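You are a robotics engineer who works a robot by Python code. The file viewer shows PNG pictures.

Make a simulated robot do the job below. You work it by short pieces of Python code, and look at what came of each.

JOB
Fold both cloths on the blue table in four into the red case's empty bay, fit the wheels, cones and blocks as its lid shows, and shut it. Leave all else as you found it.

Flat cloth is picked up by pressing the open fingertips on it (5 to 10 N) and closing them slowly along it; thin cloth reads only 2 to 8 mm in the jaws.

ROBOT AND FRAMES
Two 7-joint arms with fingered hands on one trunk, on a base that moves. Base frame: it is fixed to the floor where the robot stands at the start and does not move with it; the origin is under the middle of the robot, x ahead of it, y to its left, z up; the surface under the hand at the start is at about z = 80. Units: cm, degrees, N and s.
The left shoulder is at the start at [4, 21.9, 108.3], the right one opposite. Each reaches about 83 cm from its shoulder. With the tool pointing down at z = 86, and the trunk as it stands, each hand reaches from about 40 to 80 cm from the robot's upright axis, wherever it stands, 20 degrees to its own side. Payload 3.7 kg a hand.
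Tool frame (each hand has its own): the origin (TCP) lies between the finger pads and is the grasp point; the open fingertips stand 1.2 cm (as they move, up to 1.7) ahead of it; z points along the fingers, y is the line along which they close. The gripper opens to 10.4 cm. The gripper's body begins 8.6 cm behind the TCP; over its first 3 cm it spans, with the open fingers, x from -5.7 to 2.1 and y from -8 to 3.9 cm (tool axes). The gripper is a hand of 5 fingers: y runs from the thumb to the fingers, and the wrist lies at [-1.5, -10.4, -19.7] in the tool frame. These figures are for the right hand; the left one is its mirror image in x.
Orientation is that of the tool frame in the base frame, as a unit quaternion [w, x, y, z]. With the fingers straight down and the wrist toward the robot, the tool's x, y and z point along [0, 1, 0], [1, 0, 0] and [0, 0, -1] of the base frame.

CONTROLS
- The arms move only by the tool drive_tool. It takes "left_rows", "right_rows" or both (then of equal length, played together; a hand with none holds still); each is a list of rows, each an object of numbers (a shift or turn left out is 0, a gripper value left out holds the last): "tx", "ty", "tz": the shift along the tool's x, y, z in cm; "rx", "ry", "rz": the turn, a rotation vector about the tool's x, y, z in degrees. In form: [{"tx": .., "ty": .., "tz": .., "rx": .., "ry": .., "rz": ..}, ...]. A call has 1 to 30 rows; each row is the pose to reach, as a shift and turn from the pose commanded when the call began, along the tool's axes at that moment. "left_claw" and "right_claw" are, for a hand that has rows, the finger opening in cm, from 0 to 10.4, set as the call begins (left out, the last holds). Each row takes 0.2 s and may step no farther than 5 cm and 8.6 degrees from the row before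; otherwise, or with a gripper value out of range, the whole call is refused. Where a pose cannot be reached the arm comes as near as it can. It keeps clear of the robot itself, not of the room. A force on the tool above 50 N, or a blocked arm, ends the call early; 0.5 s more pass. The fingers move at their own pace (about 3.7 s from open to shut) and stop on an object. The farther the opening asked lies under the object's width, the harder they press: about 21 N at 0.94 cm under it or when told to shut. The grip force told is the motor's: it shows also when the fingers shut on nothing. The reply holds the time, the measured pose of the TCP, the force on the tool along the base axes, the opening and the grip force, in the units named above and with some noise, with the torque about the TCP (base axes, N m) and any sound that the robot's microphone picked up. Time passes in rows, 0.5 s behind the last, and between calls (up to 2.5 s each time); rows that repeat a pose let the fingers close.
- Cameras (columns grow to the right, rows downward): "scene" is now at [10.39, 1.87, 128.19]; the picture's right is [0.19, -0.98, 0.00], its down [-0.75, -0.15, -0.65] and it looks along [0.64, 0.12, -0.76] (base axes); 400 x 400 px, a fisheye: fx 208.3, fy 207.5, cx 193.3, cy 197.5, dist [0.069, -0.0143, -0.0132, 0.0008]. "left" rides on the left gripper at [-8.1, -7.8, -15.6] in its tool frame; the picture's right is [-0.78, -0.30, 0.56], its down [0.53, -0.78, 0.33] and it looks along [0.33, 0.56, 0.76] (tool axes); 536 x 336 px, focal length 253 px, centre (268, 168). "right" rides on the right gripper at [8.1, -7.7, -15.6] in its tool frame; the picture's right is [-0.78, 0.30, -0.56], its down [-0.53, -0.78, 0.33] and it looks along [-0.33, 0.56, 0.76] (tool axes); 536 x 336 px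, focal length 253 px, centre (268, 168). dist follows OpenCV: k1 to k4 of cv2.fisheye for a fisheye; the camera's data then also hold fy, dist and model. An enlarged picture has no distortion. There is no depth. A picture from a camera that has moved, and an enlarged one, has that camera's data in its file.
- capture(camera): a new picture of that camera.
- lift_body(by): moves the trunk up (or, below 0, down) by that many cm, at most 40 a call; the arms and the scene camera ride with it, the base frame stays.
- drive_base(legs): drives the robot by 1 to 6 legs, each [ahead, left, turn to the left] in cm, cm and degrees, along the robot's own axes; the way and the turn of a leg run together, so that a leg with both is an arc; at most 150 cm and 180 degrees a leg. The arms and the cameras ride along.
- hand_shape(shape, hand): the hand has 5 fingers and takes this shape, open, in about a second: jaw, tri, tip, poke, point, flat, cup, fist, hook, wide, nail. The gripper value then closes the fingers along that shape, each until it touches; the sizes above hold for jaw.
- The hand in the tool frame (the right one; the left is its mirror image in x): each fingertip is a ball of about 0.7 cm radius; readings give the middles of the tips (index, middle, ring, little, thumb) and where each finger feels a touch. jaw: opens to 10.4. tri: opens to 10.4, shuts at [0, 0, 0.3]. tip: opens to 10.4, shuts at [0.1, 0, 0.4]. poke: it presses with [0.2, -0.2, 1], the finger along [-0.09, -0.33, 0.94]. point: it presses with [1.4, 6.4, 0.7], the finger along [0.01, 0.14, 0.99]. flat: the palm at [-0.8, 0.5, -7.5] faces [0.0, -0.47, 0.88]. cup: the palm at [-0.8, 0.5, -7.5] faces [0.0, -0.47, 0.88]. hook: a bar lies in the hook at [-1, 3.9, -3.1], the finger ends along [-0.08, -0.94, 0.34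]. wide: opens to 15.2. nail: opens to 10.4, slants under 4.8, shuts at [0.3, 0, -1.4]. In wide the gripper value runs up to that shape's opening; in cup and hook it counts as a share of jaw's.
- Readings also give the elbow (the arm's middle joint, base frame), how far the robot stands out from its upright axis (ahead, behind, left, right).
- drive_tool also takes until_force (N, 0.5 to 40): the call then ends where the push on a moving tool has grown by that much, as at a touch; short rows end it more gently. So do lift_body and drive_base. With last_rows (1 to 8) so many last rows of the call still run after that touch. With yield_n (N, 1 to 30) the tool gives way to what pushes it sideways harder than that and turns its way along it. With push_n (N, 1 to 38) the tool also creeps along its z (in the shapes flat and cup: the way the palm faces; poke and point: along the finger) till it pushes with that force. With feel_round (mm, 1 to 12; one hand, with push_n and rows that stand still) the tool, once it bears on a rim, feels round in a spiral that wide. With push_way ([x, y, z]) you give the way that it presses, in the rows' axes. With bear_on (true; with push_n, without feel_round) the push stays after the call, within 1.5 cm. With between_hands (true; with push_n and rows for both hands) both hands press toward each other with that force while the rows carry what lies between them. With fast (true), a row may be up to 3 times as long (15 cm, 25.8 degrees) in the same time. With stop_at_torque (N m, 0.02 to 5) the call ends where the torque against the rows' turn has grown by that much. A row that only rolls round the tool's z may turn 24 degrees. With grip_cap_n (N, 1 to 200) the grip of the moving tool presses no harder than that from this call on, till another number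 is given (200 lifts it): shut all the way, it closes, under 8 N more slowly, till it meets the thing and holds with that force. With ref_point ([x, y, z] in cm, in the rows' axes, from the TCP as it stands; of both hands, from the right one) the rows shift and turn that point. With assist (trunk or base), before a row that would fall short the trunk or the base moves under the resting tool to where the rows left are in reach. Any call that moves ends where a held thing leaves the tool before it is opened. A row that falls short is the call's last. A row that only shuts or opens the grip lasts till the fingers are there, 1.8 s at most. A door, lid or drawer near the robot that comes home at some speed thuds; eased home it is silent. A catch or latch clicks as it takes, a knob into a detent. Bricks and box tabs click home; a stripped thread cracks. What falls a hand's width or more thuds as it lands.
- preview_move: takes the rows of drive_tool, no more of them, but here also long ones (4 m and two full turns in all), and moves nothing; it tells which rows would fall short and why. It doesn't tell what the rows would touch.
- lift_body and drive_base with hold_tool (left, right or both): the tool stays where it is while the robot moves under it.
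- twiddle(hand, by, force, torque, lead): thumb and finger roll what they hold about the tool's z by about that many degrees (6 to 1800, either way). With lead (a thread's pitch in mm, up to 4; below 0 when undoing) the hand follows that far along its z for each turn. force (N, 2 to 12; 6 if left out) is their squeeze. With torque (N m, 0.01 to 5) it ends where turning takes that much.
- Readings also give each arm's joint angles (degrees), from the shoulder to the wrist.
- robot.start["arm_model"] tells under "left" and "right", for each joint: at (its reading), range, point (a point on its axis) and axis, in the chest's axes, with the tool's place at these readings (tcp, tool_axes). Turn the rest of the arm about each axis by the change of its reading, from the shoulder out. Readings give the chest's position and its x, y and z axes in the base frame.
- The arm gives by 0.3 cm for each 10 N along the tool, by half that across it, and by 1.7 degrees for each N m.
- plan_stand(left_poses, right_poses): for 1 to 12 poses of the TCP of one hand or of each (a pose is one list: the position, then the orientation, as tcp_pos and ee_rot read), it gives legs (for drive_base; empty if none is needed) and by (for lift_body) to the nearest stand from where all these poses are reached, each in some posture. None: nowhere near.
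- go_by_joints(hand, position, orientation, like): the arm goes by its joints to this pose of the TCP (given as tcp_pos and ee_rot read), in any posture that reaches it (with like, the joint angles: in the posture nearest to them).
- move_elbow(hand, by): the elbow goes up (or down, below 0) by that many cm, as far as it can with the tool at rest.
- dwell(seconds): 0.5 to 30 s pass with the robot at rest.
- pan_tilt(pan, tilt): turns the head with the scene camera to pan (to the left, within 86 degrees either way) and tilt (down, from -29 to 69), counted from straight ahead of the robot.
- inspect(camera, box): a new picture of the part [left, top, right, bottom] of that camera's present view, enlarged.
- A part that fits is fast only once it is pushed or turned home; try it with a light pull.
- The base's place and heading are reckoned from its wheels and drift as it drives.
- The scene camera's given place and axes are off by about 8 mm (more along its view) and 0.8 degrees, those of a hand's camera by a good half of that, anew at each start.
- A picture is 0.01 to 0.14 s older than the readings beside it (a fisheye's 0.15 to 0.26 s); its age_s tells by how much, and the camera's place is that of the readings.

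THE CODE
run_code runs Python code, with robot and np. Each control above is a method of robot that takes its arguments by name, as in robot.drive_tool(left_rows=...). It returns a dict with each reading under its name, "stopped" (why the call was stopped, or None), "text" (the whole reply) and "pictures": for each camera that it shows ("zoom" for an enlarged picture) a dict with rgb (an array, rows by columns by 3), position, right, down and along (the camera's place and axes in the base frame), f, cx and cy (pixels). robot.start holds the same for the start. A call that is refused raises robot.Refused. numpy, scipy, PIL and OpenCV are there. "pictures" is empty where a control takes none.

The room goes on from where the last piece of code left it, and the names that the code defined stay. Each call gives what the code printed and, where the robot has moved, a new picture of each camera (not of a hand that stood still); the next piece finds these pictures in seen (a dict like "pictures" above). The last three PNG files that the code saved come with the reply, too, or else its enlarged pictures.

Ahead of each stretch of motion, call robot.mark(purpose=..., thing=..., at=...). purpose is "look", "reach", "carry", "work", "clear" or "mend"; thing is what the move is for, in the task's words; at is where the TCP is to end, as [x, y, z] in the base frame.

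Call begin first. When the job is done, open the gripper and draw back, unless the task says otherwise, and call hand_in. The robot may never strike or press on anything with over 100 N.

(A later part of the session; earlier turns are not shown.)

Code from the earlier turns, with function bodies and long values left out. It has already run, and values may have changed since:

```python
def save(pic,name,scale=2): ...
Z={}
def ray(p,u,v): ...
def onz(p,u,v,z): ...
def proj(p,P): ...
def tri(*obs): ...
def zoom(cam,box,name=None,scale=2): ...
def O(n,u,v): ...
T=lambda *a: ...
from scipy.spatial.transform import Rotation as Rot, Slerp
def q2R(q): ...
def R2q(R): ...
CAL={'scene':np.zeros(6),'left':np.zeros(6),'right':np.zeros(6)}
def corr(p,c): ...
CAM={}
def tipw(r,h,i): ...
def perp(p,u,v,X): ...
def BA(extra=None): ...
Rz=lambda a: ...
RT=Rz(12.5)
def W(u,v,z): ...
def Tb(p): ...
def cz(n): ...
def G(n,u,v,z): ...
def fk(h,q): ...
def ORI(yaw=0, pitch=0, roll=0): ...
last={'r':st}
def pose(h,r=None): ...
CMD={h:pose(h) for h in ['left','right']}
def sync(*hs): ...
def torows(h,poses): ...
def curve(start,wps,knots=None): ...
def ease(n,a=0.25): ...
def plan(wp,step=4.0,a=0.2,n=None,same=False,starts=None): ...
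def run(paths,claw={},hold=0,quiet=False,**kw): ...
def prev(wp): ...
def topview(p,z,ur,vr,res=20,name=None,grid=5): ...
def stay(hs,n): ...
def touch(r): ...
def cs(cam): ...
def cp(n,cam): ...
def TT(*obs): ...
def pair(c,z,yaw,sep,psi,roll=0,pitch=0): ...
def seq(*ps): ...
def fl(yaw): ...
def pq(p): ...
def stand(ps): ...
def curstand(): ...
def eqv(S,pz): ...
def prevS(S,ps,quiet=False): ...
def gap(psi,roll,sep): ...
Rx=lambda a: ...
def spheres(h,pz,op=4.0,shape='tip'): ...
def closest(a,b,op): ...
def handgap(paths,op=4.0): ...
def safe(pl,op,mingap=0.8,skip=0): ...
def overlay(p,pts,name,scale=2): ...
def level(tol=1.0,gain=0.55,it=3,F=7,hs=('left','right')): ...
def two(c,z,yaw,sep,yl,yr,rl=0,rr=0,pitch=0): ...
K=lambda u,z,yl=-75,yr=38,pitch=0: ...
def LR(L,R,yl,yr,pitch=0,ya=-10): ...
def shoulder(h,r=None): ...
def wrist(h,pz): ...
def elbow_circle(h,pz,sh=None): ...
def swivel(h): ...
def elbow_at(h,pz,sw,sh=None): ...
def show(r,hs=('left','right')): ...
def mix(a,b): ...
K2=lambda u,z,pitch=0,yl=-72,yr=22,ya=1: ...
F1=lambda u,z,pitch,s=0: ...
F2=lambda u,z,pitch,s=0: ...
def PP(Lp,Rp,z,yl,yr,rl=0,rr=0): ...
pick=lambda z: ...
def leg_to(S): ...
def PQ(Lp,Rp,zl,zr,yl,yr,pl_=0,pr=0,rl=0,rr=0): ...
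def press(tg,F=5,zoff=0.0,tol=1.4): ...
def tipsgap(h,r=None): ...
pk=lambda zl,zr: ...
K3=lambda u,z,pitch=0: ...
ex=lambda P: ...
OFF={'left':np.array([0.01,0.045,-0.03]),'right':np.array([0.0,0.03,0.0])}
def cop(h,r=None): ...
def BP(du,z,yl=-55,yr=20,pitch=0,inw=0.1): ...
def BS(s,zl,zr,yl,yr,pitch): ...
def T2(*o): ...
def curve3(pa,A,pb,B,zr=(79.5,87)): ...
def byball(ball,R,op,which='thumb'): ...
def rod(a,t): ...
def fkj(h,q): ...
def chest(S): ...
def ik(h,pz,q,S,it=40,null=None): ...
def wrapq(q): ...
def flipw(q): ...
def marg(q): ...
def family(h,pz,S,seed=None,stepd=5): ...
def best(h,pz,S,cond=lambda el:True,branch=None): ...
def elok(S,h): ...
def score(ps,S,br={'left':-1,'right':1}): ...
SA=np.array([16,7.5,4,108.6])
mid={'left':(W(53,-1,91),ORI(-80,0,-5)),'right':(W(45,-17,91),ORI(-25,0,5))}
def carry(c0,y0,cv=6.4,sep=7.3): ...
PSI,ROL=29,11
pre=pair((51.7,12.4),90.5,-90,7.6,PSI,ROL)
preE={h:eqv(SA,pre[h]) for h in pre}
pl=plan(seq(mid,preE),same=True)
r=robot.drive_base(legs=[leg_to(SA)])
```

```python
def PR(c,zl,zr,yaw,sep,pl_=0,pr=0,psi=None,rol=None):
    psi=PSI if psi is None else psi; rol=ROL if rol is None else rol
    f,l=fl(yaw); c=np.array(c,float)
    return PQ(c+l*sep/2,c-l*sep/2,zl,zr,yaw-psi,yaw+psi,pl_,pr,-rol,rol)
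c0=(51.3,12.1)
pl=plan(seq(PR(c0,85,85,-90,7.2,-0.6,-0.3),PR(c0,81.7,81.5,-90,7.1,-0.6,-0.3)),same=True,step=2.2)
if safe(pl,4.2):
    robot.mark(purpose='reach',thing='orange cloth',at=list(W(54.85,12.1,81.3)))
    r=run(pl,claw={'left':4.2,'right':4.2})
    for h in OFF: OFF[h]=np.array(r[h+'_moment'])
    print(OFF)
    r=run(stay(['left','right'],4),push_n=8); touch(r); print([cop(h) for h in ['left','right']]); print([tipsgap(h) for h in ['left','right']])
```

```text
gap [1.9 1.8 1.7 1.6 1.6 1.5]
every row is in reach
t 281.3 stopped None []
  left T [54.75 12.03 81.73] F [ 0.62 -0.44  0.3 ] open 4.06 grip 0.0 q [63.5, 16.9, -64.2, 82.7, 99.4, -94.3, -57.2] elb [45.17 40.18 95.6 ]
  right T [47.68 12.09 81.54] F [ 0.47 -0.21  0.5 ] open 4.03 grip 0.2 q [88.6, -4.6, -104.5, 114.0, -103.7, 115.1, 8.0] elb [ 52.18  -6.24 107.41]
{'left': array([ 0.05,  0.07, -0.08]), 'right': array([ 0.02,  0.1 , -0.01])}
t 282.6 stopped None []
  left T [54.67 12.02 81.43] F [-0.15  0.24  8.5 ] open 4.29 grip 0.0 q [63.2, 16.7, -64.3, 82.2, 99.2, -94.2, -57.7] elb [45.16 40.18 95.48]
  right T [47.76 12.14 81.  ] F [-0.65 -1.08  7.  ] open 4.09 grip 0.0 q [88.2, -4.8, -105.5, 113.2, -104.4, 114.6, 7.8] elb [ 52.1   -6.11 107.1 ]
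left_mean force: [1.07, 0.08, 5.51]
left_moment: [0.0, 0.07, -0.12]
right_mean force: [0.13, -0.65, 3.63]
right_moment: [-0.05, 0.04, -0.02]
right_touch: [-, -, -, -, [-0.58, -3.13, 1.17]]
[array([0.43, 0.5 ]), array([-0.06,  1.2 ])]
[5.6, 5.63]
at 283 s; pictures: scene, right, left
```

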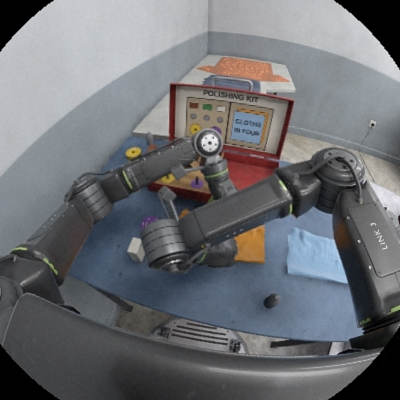

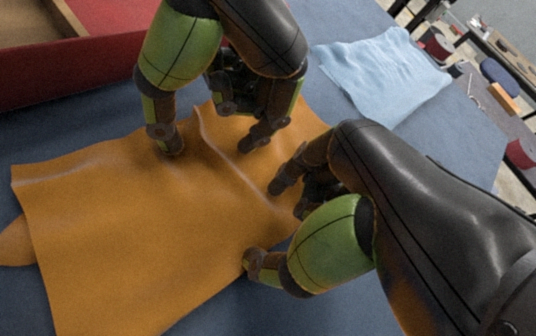

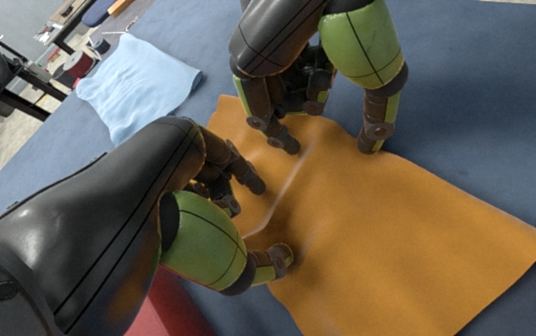

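```python
r=run({'left':[(CMD['left'][0],CMD['left'][1]@Rx(-0.15))]*2,'right':[(CMD['right'][0],CMD['right'][1]@Rx(-0.45))]*2},push_n=8,quiet=True); c={h:cop(h) for h in ['left','right']}; print(c,r['left_force'],r['right_force'])
if max(abs(c[h][1]) for h in c)<1.4:
    r=run(stay(['left','right'],3),claw={'left':1.8,'right':1.8},push_n=8)
    touch(r); print([cop(h) for h in ['left','right']],[tipsgap(h) for h in ['left','right']])
    zoom('left',(180,60,460,336),'a',2); zoom('right',(80,60,360,336),'b',2)
```

```text
{'left': array([-0.06,  0.42]), 'right': array([-0.28, -0.44])} [0.4, 0.3, 8.3] [0.2, -0.8, 7.9]
t 285.6 stopped None []
  left T [54.62 12.01 81.33] F [-0.8  -0.85  9.7 ] open 1.04 grip 0.6 q [63.1, 16.8, -64.4, 82.4, 99.0, -94.1, -57.6] elb [45.17 40.16 95.4 ]
  right T [47.81 12.17 80.82] F [ 1.23 -0.48  9.1 ] open 1.3 grip 0.5 q [88.1, -5.0, -105.7, 113.0, -104.7, 114.5, 7.8] elb [ 52.11  -6.03 107.01]
left_mean force: [-0.57, -0.78, 10.31]
left_moment: [0.07, 0.07, -0.1]
right_mean force: [1.37, -0.01, 9.48]
right_moment: [0.08, 0.13, 0.01]
right_touch: [-, -, -, -, [-0.5, -0.99, 1.07]]
[array([ 0.2 , -0.37]), array([-0.15, -0.9 ])] [1.52, 1.79]
at 286 s; pictures: scene, right, left, a.png, b.png
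```

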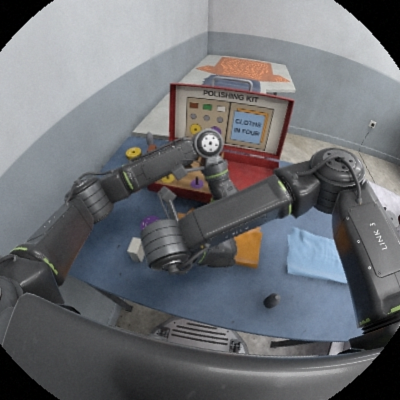

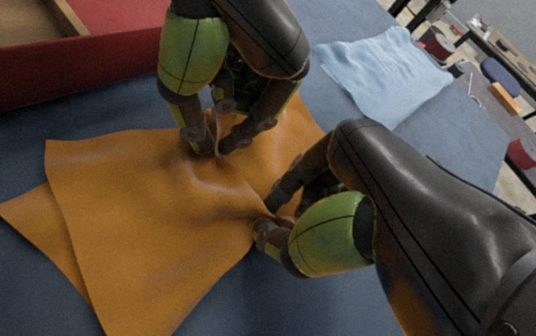

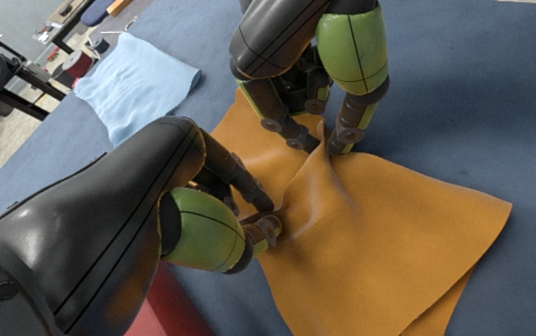

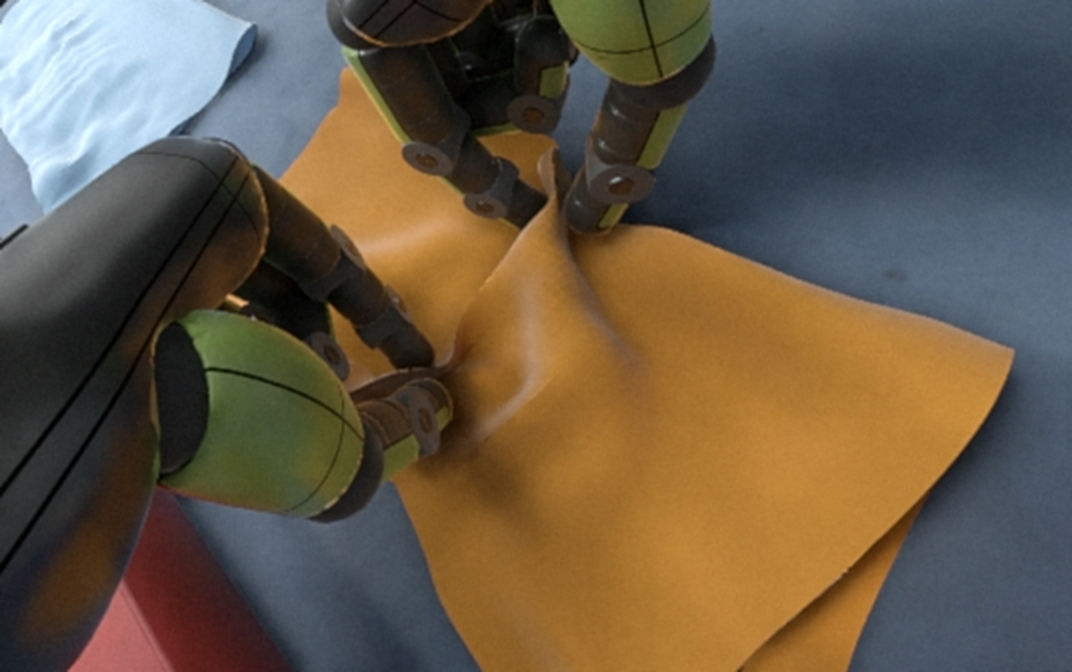

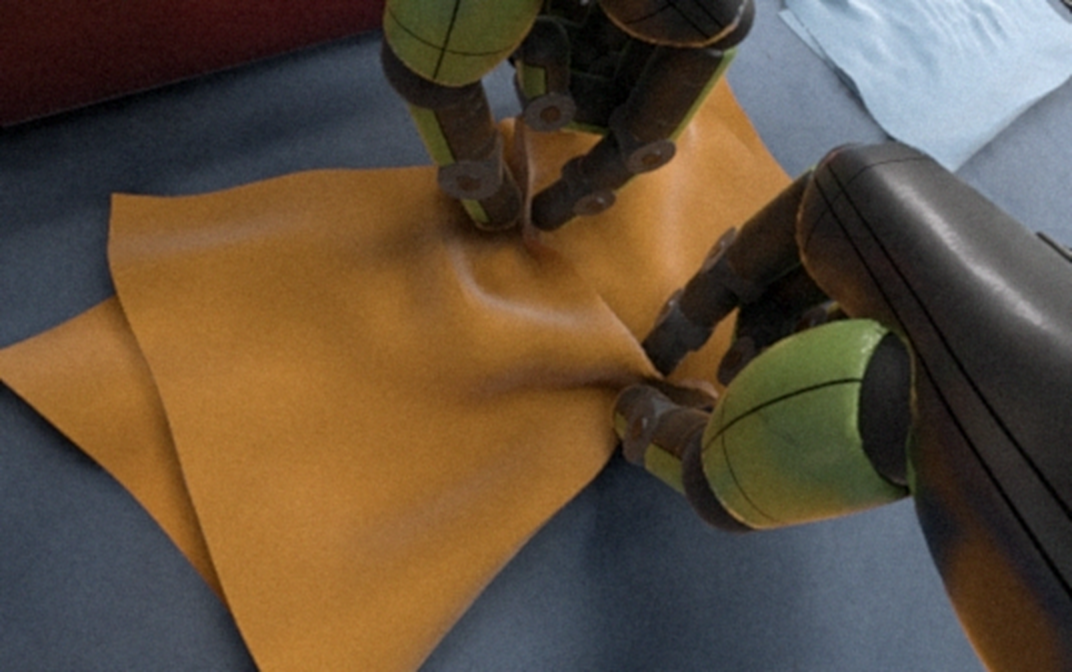

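```python
for h in ['left','right']:
    topview(cs(h),80.3,(40,66),(-6,32),res=24,name='top'+h,grid=2)
zoom('scene',(225,215,295,285),'c',2)
```

```text
at 286 s; pictures: topleft.png, topright.png, c.png
```

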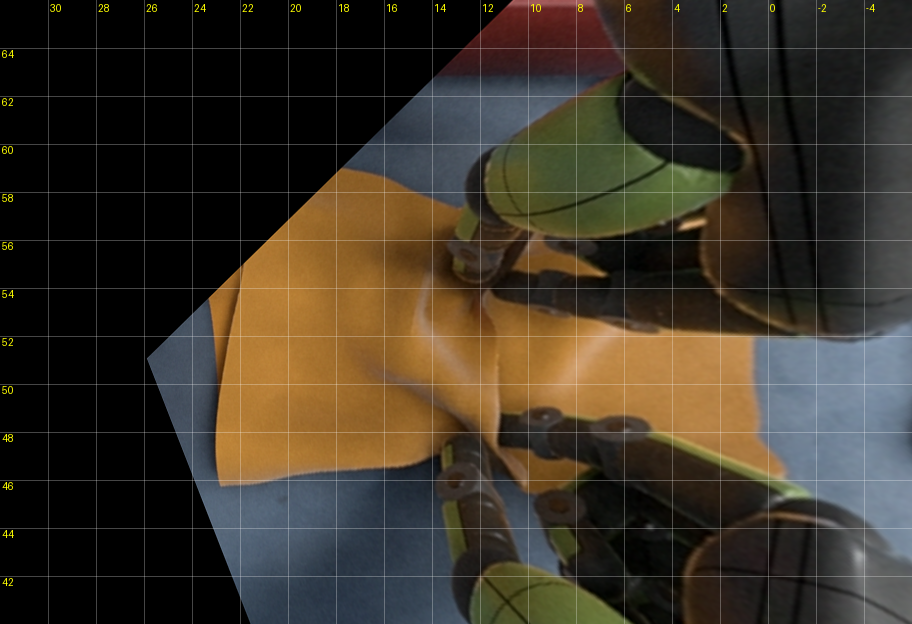

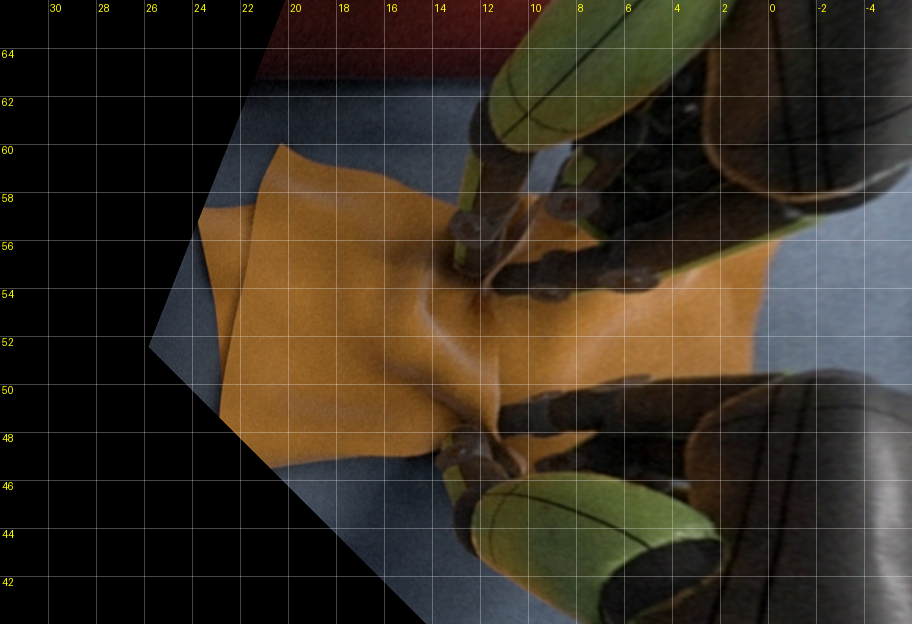

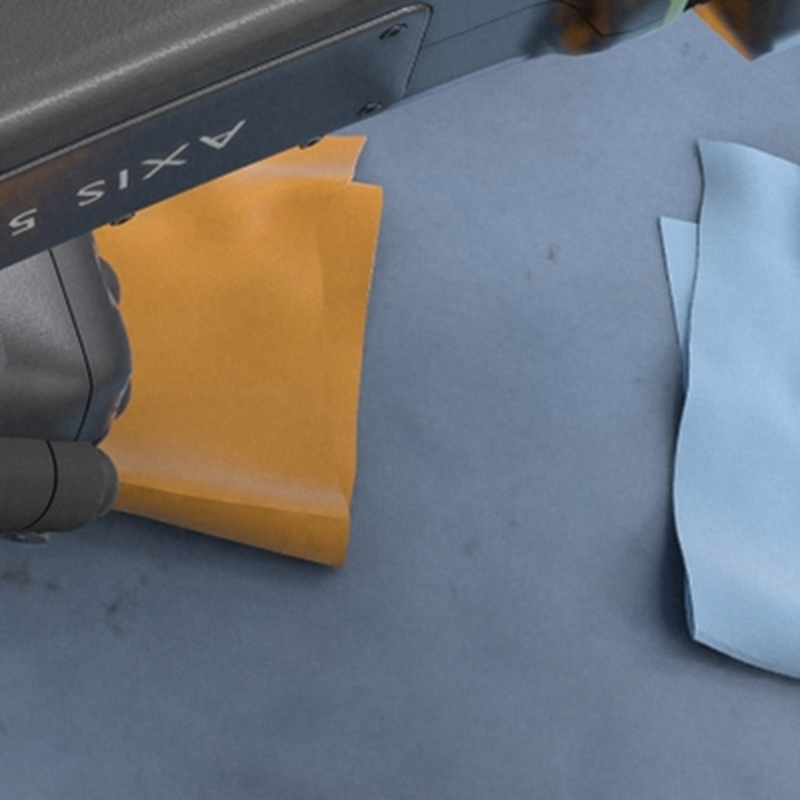

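```python
r=run(stay(['left','right'],3),claw={'left':0,'right':0},push_n=7); print([tipsgap(h) for h in ['left','right']])
robot.mark(purpose='work',thing='orange cloth',at=list(W(54.8,12.1,96)))
pl=plan(seq(PR(c0,88,88,-90,7.1,0,0)),step=1.6)
if safe(pl,0.5):
    r=run(pl); print([tipsgap(h) for h in ['left','right']])
    zoom('left',(180,60,536,336),'a',2); zoom('right',(0,60,360,336),'b',2); zoom('scene',(180,190,290,300),'c',2)
```

```text
t 287.1 stopped None []
  left T [54.66 12.03 81.33] F [ 1.46 -0.32  6.5 ] open 0.7 grip 20.5 q [63.1, 16.8, -64.3, 82.5, 99.0, -94.1, -57.5] elb [45.08 40.17 95.38]
  right T [47.8  12.13 80.83] F [ 1.12 -0.96  7.9 ] open 0.81 grip 20.5 q [88.1, -5.0, -105.7, 113.1, -104.6, 114.6, 8.0] elb [ 52.11  -6.03 107.01]
[1.4, 1.45]
gap [1.7 1.8 1.8 1.9 1.9 2. ]
every row is in reach
t 289.0 stopped None []
  left T [54.81 12.17 87.66] F [ 0.09 -0.53 -0.1 ] open 0.7 grip 21.4 q [68.3, 16.2, -60.6, 83.9, 103.6, -98.9, -51.9] elb [46.25 40.04 98.1 ]
  right T [47.81 12.15 87.71] F [ 0.91 -0.51  0.4 ] open 0.72 grip 9.8 q [98.2, -4.0, -98.7, 115.8, -93.8, 115.9, 6.7] elb [ 52.02  -6.52 112.8 ]
[1.53, 1.5]
at 289 s; pictures: scene, right, left, a.png, b.png, c.png
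```

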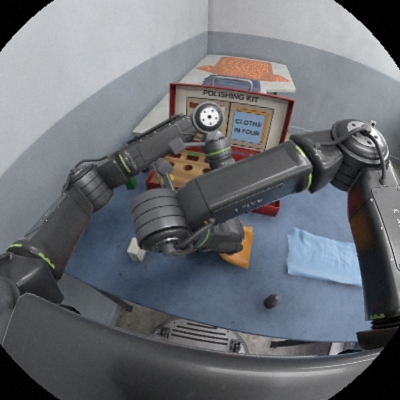

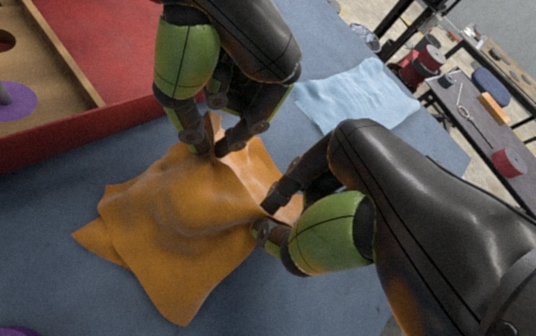

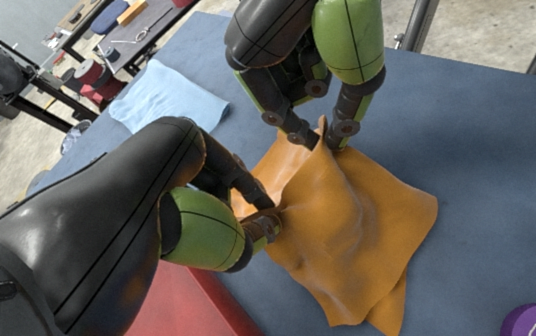

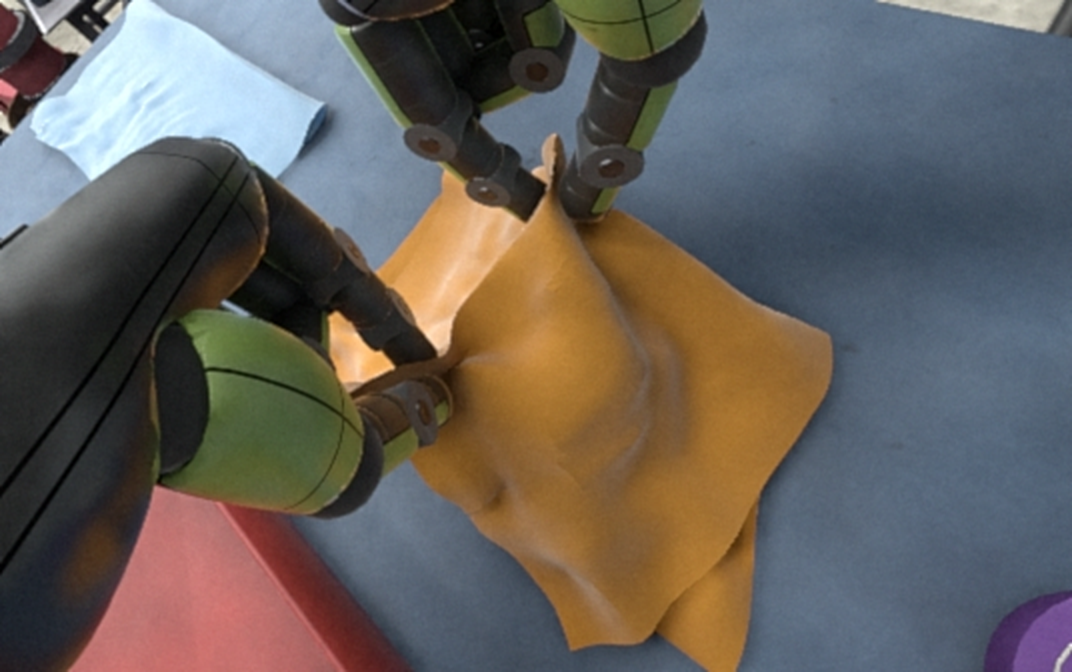

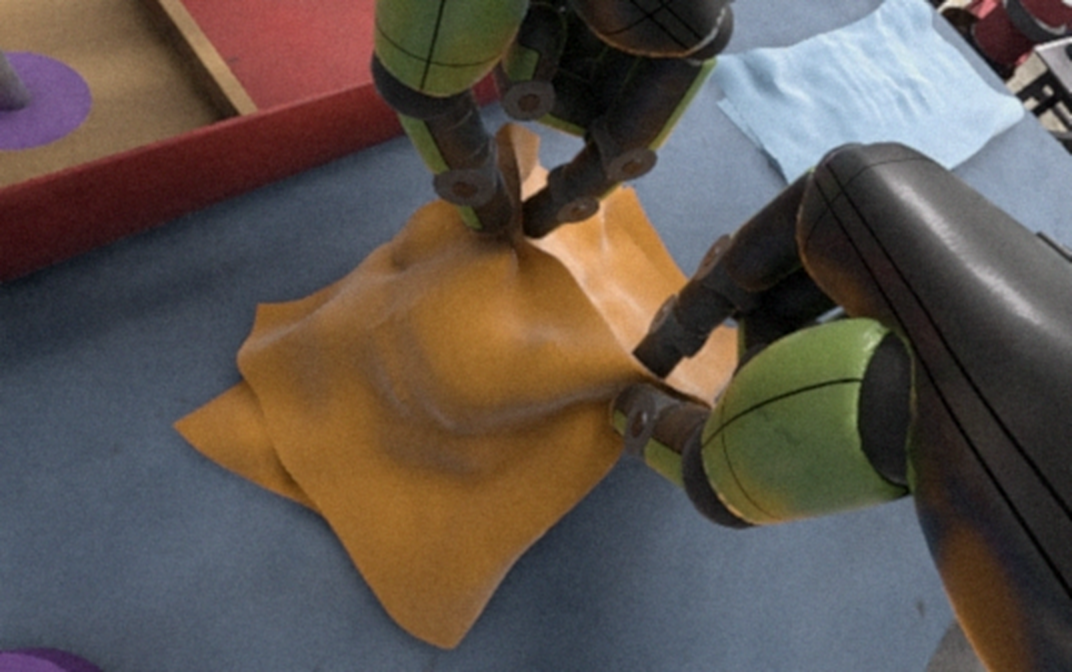

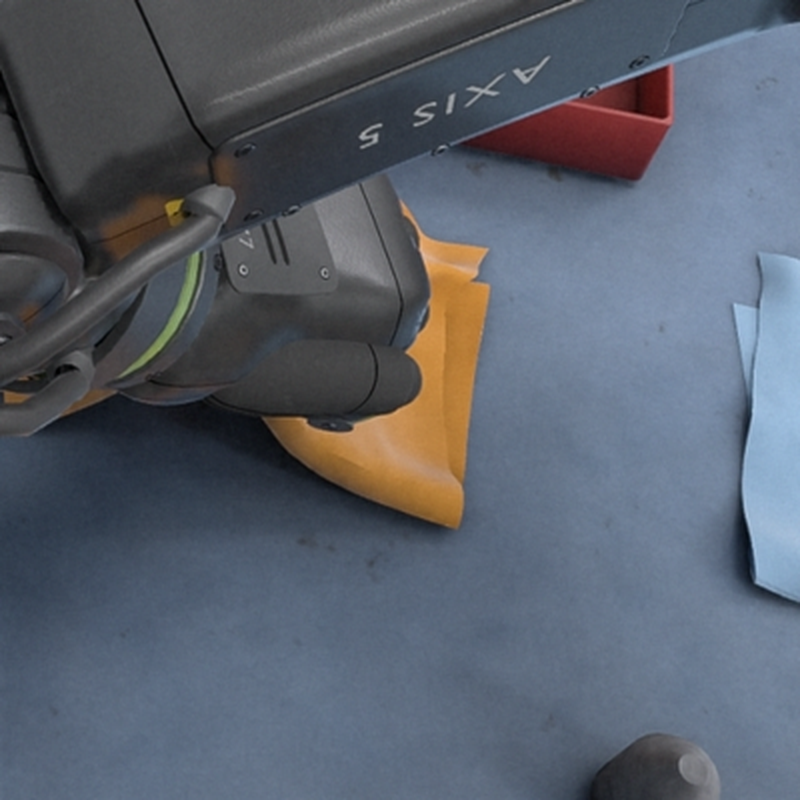

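```python
print('bottom-left',T2(('b',176,427),('a',738,676)),G('b',176,427,80.3))
print('top-left',T2(('b',259,303),('a',570,648)))
print('fold-left',T2(('b',452,648),('a',831,345)))
print('bottom-right',G('c',489,285,80.3),'top-right',G('c',489,248,80.5),'fold-right',G('c',460,529,80.6))
print(last['r']['left_fingertips'],last['r']['right_fingertips'])
zoom('right',(180,90,260,180),'d',2); zoom('left',(230,170,310,260),'e',2)
```

```text
bottom-left (array([55.55, 22.27, 81.94]), [0.15, 0.15]) [56.04 22.2  80.3 ]
top-left (array([58.41, 18.53, 80.72]), [0.1, 0.1])
fold-left (array([45.24, 19.62, 80.1 ]), [0.17, 0.17])
bottom-right [56.19  2.64 80.3 ] top-right [57.83  2.82 80.5 ] fold-right [45.67  2.9  80.6 ]
[[-0.15, 0.85, 0.37], [0.71, -0.19, -5.89], [2.48, -0.36, -6.61], [3.77, -0.52, -7.19], [0.01, -0.66, 0.16]] [[0.15, 0.68, 0.33], [-0.8, -0.21, -5.89], [-2.46, -0.4, -6.61], [-3.67, -0.52, -7.09], [0.12, -0.82, 0.24]]
at 289 s; pictures: d.png, e.png
```

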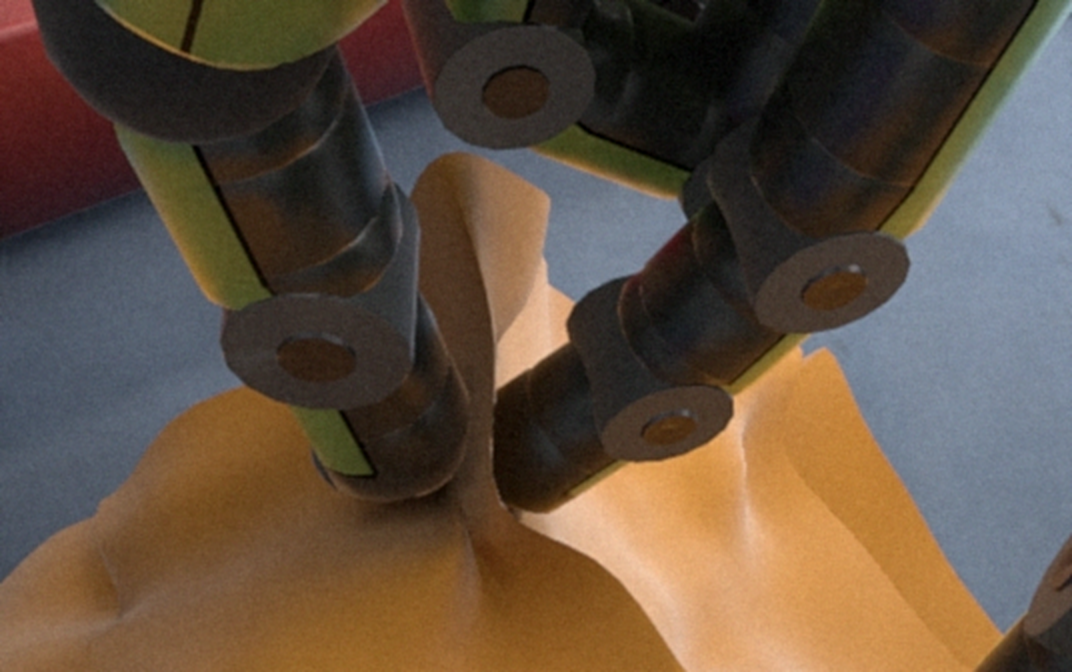

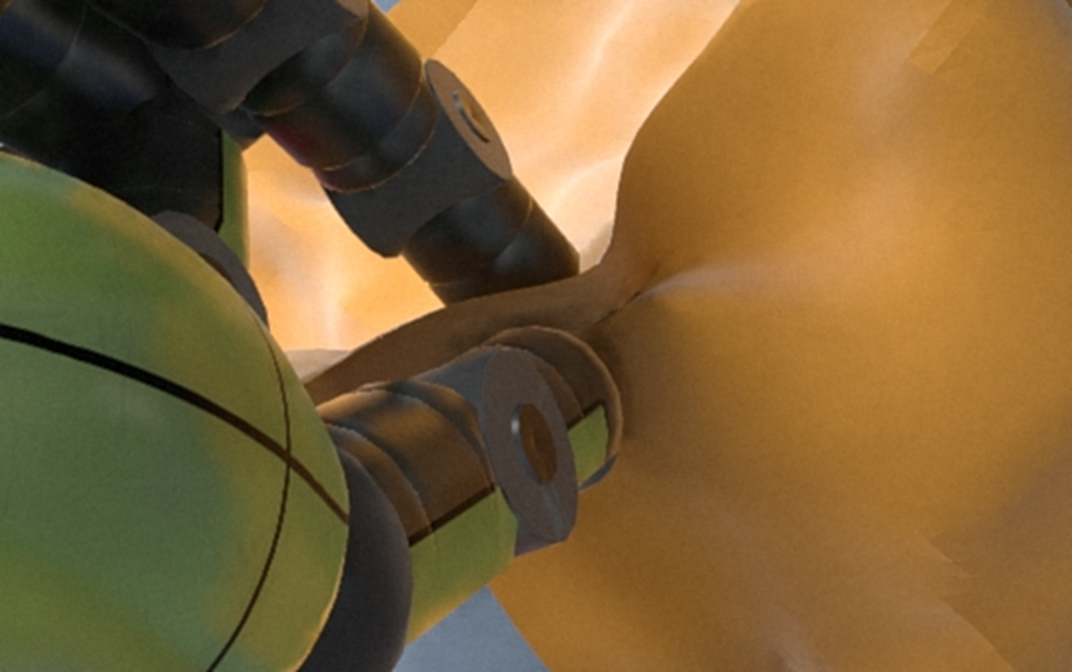

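```python
wps=[PR(c0,93,93,-88,7.1),PR((51.5,11.5),96.5,96.5,-72,7.1),PR((53,9),97,97,-35,7.1),PR((55,6.6),96.5,96.5,0,7.1)]
pl=plan(seq(*wps),same=True,step=2.2); print(len(pl['left']))
pl2=pl
if safe(pl,0.5):
    robot.mark(purpose='carry',thing='orange cloth',at=list(W(77,10,83)))
    r=run(pl); print([tipsgap(h) for h in ['left','right']])
    zoom('scene',(160,150,310,300),'c',2)
```

```text
20
gap [2.  2.  2.  2.  2.  2.  1.9 1.9 1.9 1.9 1.9 2.  2.  2.  2.  1.9 1.9 2.  2.  2. ]
every row is in reach
t 293.8 stopped None []
  left T [54.98 10.22 96.18] F [ 0.23 -0.36 -0.5 ] open 0.67 grip 21.1 q [76.4, 28.3, -61.1, 122.5, 66.1, -85.9, 56.6] elb [ 44.89  46.27 102.9 ]
  right T [55.02  3.09 96.18] F [ 0.74 -0.37  0.5 ] open 0.52 grip 9.4 q [112.2, 52.0, -99.7, 131.7, -101.8, 58.6, -114.4] elb [ 42.57 -35.26 116.4 ]
[1.33, 1.47]
at 294 s; pictures: scene, right, left, c.png
```

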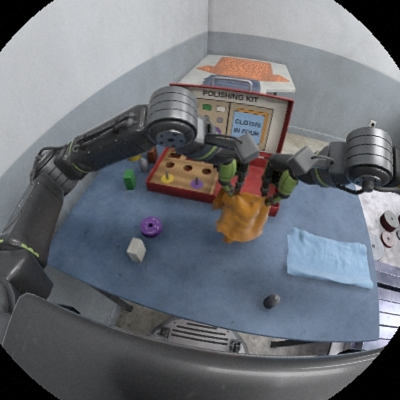

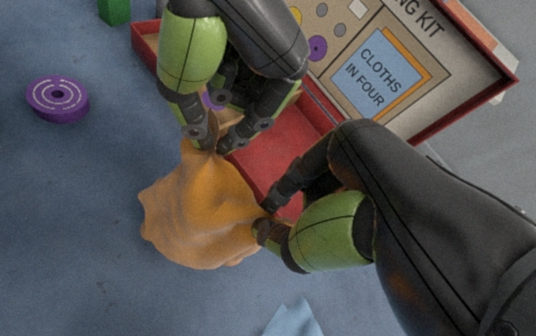

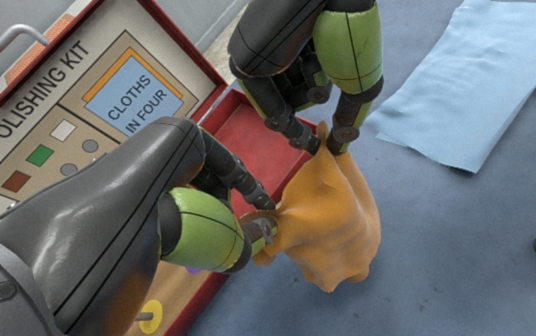

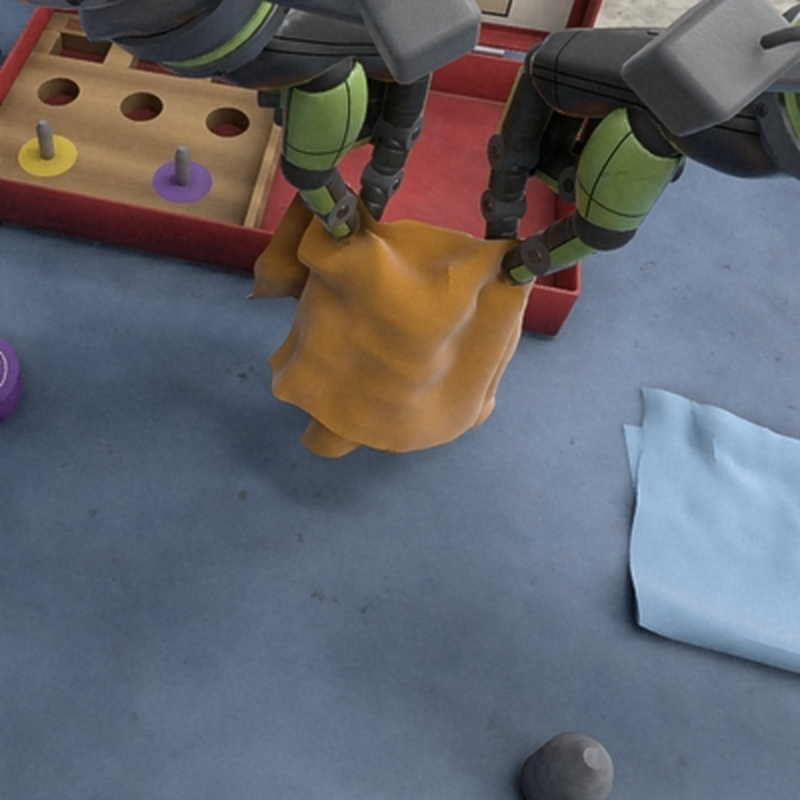

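```python
zoom('left',(210,110,410,310),'a',2); zoom('right',(110,100,310,290),'b',2); zoom('scene',(200,180,275,255),'c',2)
```

```text
at 294 s; pictures: a.png, b.png, c.png
```

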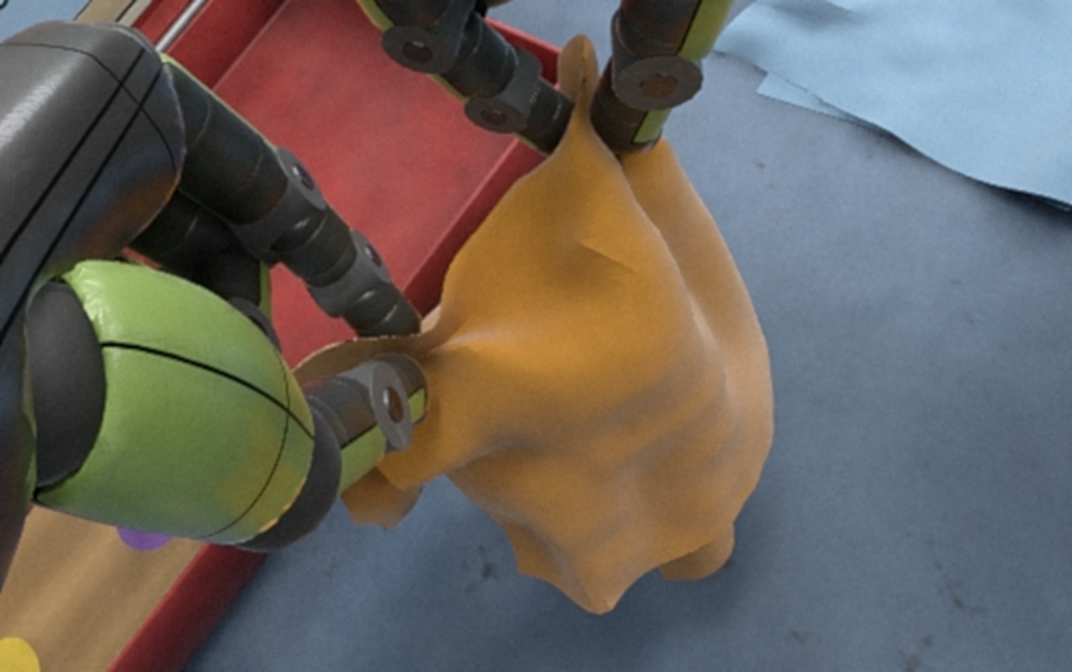

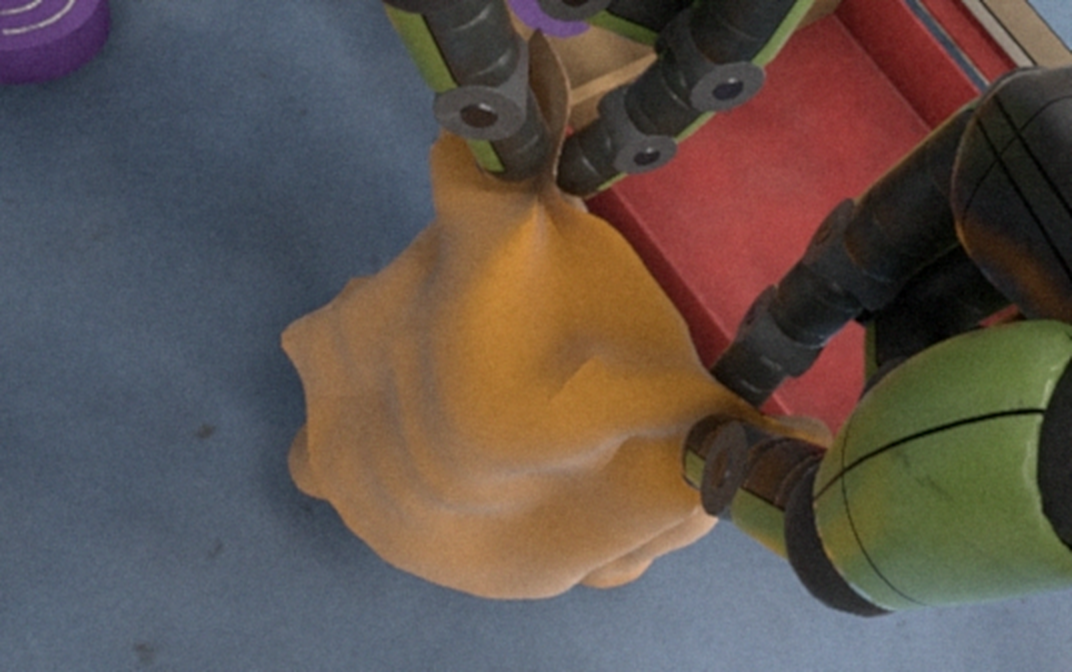

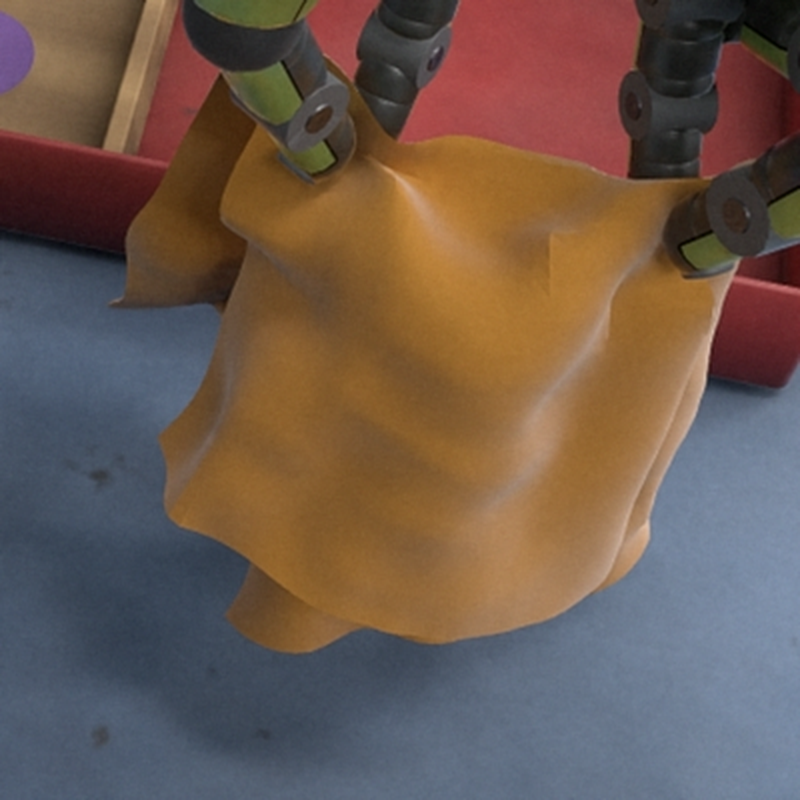

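```python
print('outer near-left corner',T2(('c',160,440),('a',520,572),('b',352,280)))
print('outer bump',T2(('c',175,522),('a',605,612),('b',283,340)))
print('inner lobe',T2(('c',262,640),('a',700,577),('b',293,470)))
print('inner tip',T2(('c',226,617),('a',662,572)))
print('far-left corner',T2(('c',110,305),('a',390,527)))
print('near right',T2(('c',610,585),('b',610,585)))
```

```text
outer near-left corner (array([52.81, 12.88, 86.73]), [0.1, 0.18, 0.18])
outer bump (array([50.3 , 12.07, 87.39]), [0.08, 0.18, 0.17])
inner lobe (array([49.18,  9.66, 84.87]), [0.13, 0.31, 0.2])
inner tip (array([50.04, 10.5 , 84.13]), [0.05, 0.05])
far-left corner (array([56.87, 14.81, 85.98]), [0.01, 0.01])
near right (array([55.62,  0.97, 80.28]), [0.06, 0.06])
at 294 s; pictures: none, as the robot has not moved
```

```python
def PB(u,z,pitch=0,cv=5.4,sep=7.1):
    p=PR((u,cv),z,z,0,sep); Rp=RT@Rot.from_euler('y',-pitch,degrees=True).as_matrix()@RT.T
    return {h:(p[h][0],Rp@p[h][1]) for h in p}
def lidgap(pl,op):
    g=[]
    for h in pl:
        for pz in pl[h]:
            C_,rr=spheres(h,pz,op); T_=C_@RT
            d=((83.0+0.26*(T_[:,2]-84.35))-T_[:,0])*0.968-rr; d[(T_[:,1]<-3.3-rr)|(T_[:,1]>36+rr)|(T_[:,2]>110+rr)]=99; g.append(d.min())
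    return round(min(g),1)
wps=[PB(58.5,93.6,0,6),PB(65,91,-3),PB(70.5,86.3,-8),PB(74.5,83.6,-12),PB(77.0,83.0,-14)]
pl=plan(seq(*wps),same=True,step=1.6); print(len(pl['left']),lidgap(pl,0.6))
if safe(pl,0.5) and lidgap(pl,0.6)>0.8:
    robot.mark(purpose='carry',thing='orange cloth',at=list(wps[-1]['left'][0]))
    r=run(pl); print([tipsgap(h) for h in ['left','right']])
    zoom('scene',(190,130,300,240),'c',2)
```

```text
22 0.8
gap [2. 2. 2. 2. 2. 2. 2. 2. 2. 2. 2. 2. 2. 2. 2. 2. 2. 2. 2. 2. 2. 2.]
every row is in reach
at 294 s; pictures: scene
```

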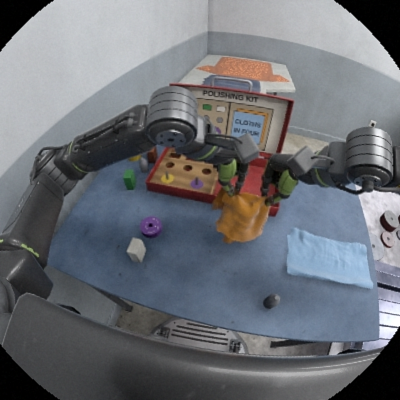

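```python
wps=[PB(58.5,93.6,0,6),PB(65,91,-2),PB(70.5,86.3,-5),PB(74.5,83.6,-7),PB(77.0,83.0,-8)]
pl=plan(seq(*wps),same=True,step=1.6); print(len(pl['left']),lidgap(pl,0.6))
if safe(pl,0.5) and lidgap(pl,0.6)>1.2:
    robot.mark(purpose='carry',thing='orange cloth',at=list(wps[-1]['left'][0]))
    r=run(pl); print([tipsgap(h) for h in ['left','right']])
    zoom('scene',(190,130,300,240),'c',2)
```

```text
22 1.5
gap [2. 2. 2. 2. 2. 2. 2. 2. 2. 2. 2. 2. 2. 2. 2. 2. 2. 2. 2. 2. 2. 2.]
every row is in reach
t 299.1 stopped None []
  left T [76.96  9.08 82.62] F [ 0.65 -0.76  0.3 ] open 0.67 grip 21.0 q [72.9, 6.3, -65.3, 52.6, 71.0, -64.8, 11.5] elb [ 48.22  34.59 100.21]
  right T [76.98  1.97 82.52] F [ 0.49 -0.11  0.9 ] open 0.52 grip 9.6 q [89.1, 31.3, -100.6, 70.0, -80.6, 46.8, -163.8] elb [ 50.32 -25.69 107.92]
[1.31, 1.47]
at 299 s; pictures: scene, right, left, c.png
```

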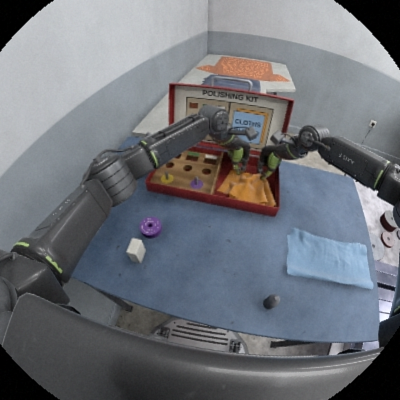

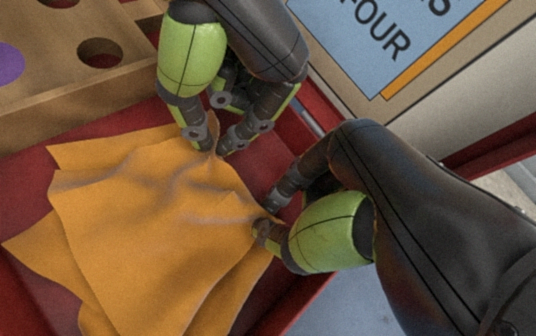

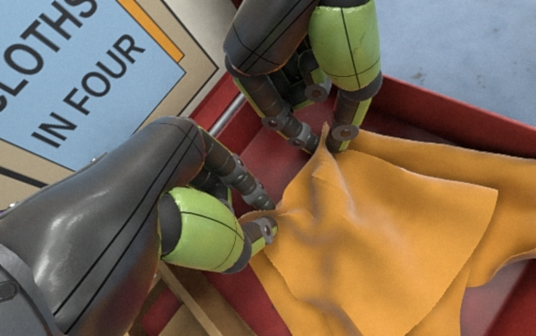

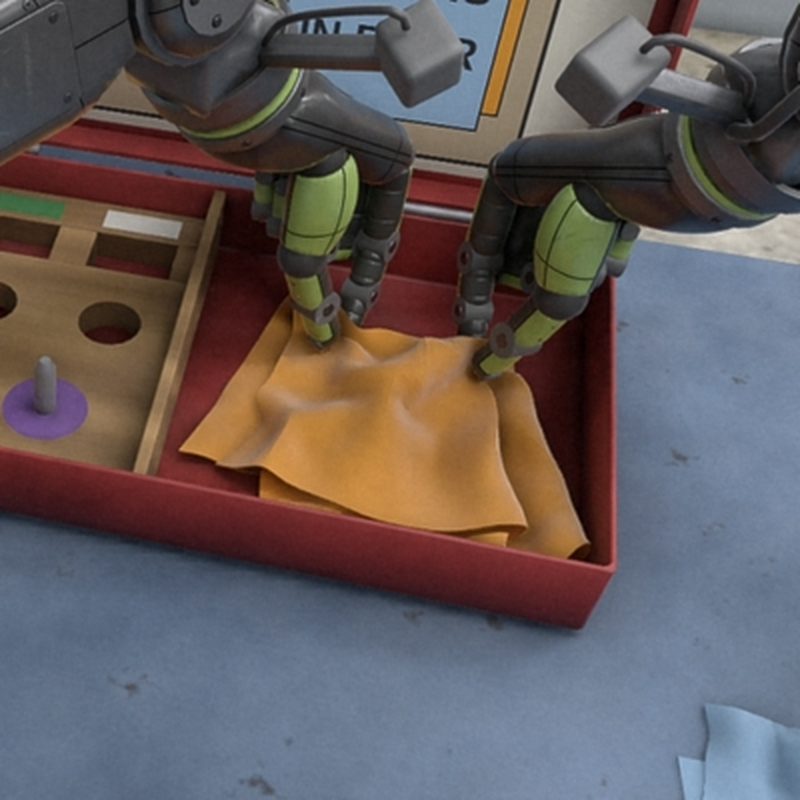

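```python
topview(cz('c'),81.0,(60,85),(-6,19),res=30,name='topS',grid=2)
topview(cs('right'),81.0,(60,85),(-6,19),res=30,name='topR',grid=2)
topview(cs('left'),81.0,(60,85),(-6,19),res=30,name='topL',grid=2)
```

```text
at 299 s; pictures: topS.png, topR.png, topL.png
```

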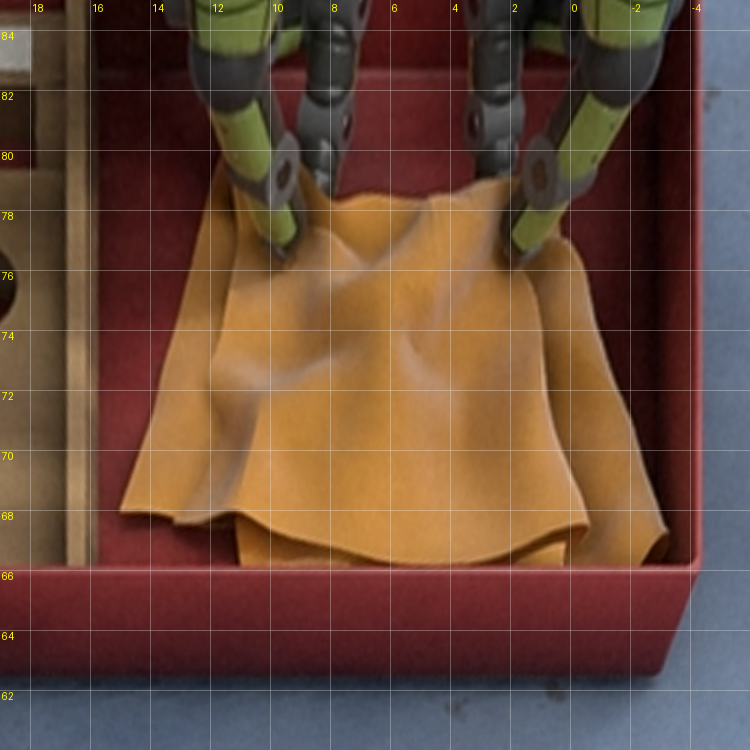

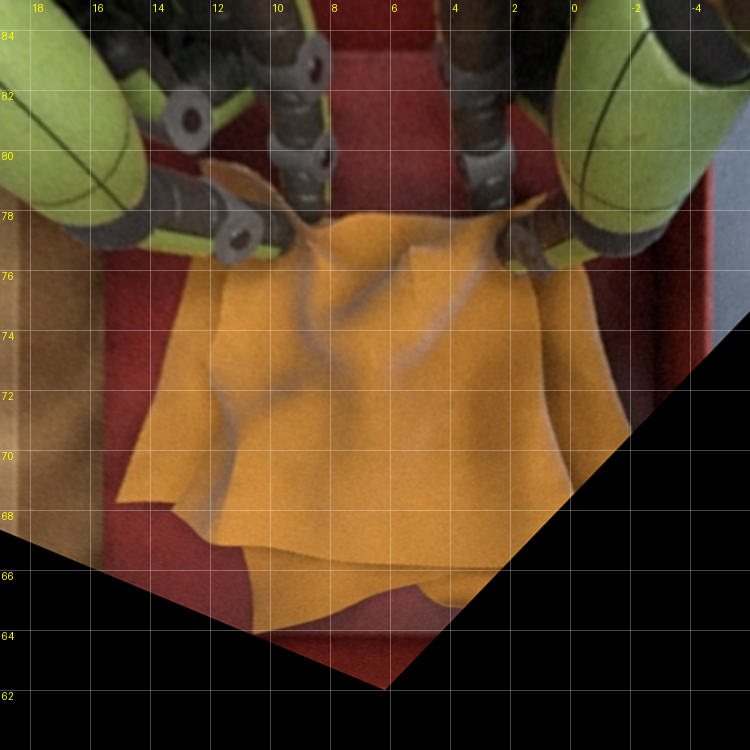

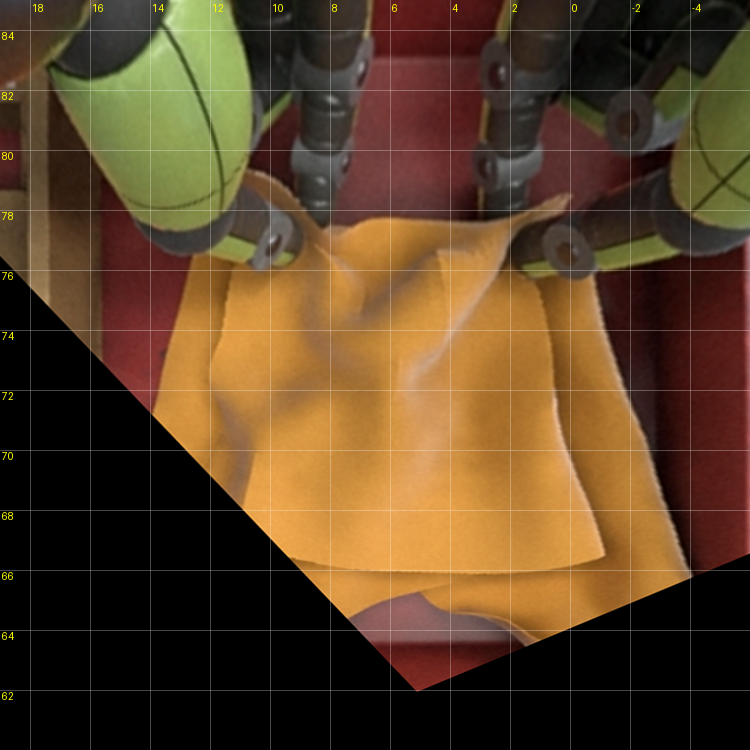

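```python
zoom('left',(400,130,536,336),'a',2); zoom('right',(0,120,200,336),'b',2); zoom('scene',(212,178,282,212),'c',2)
```

```text
at 299 s; pictures: a.png, b.png, c.png
```

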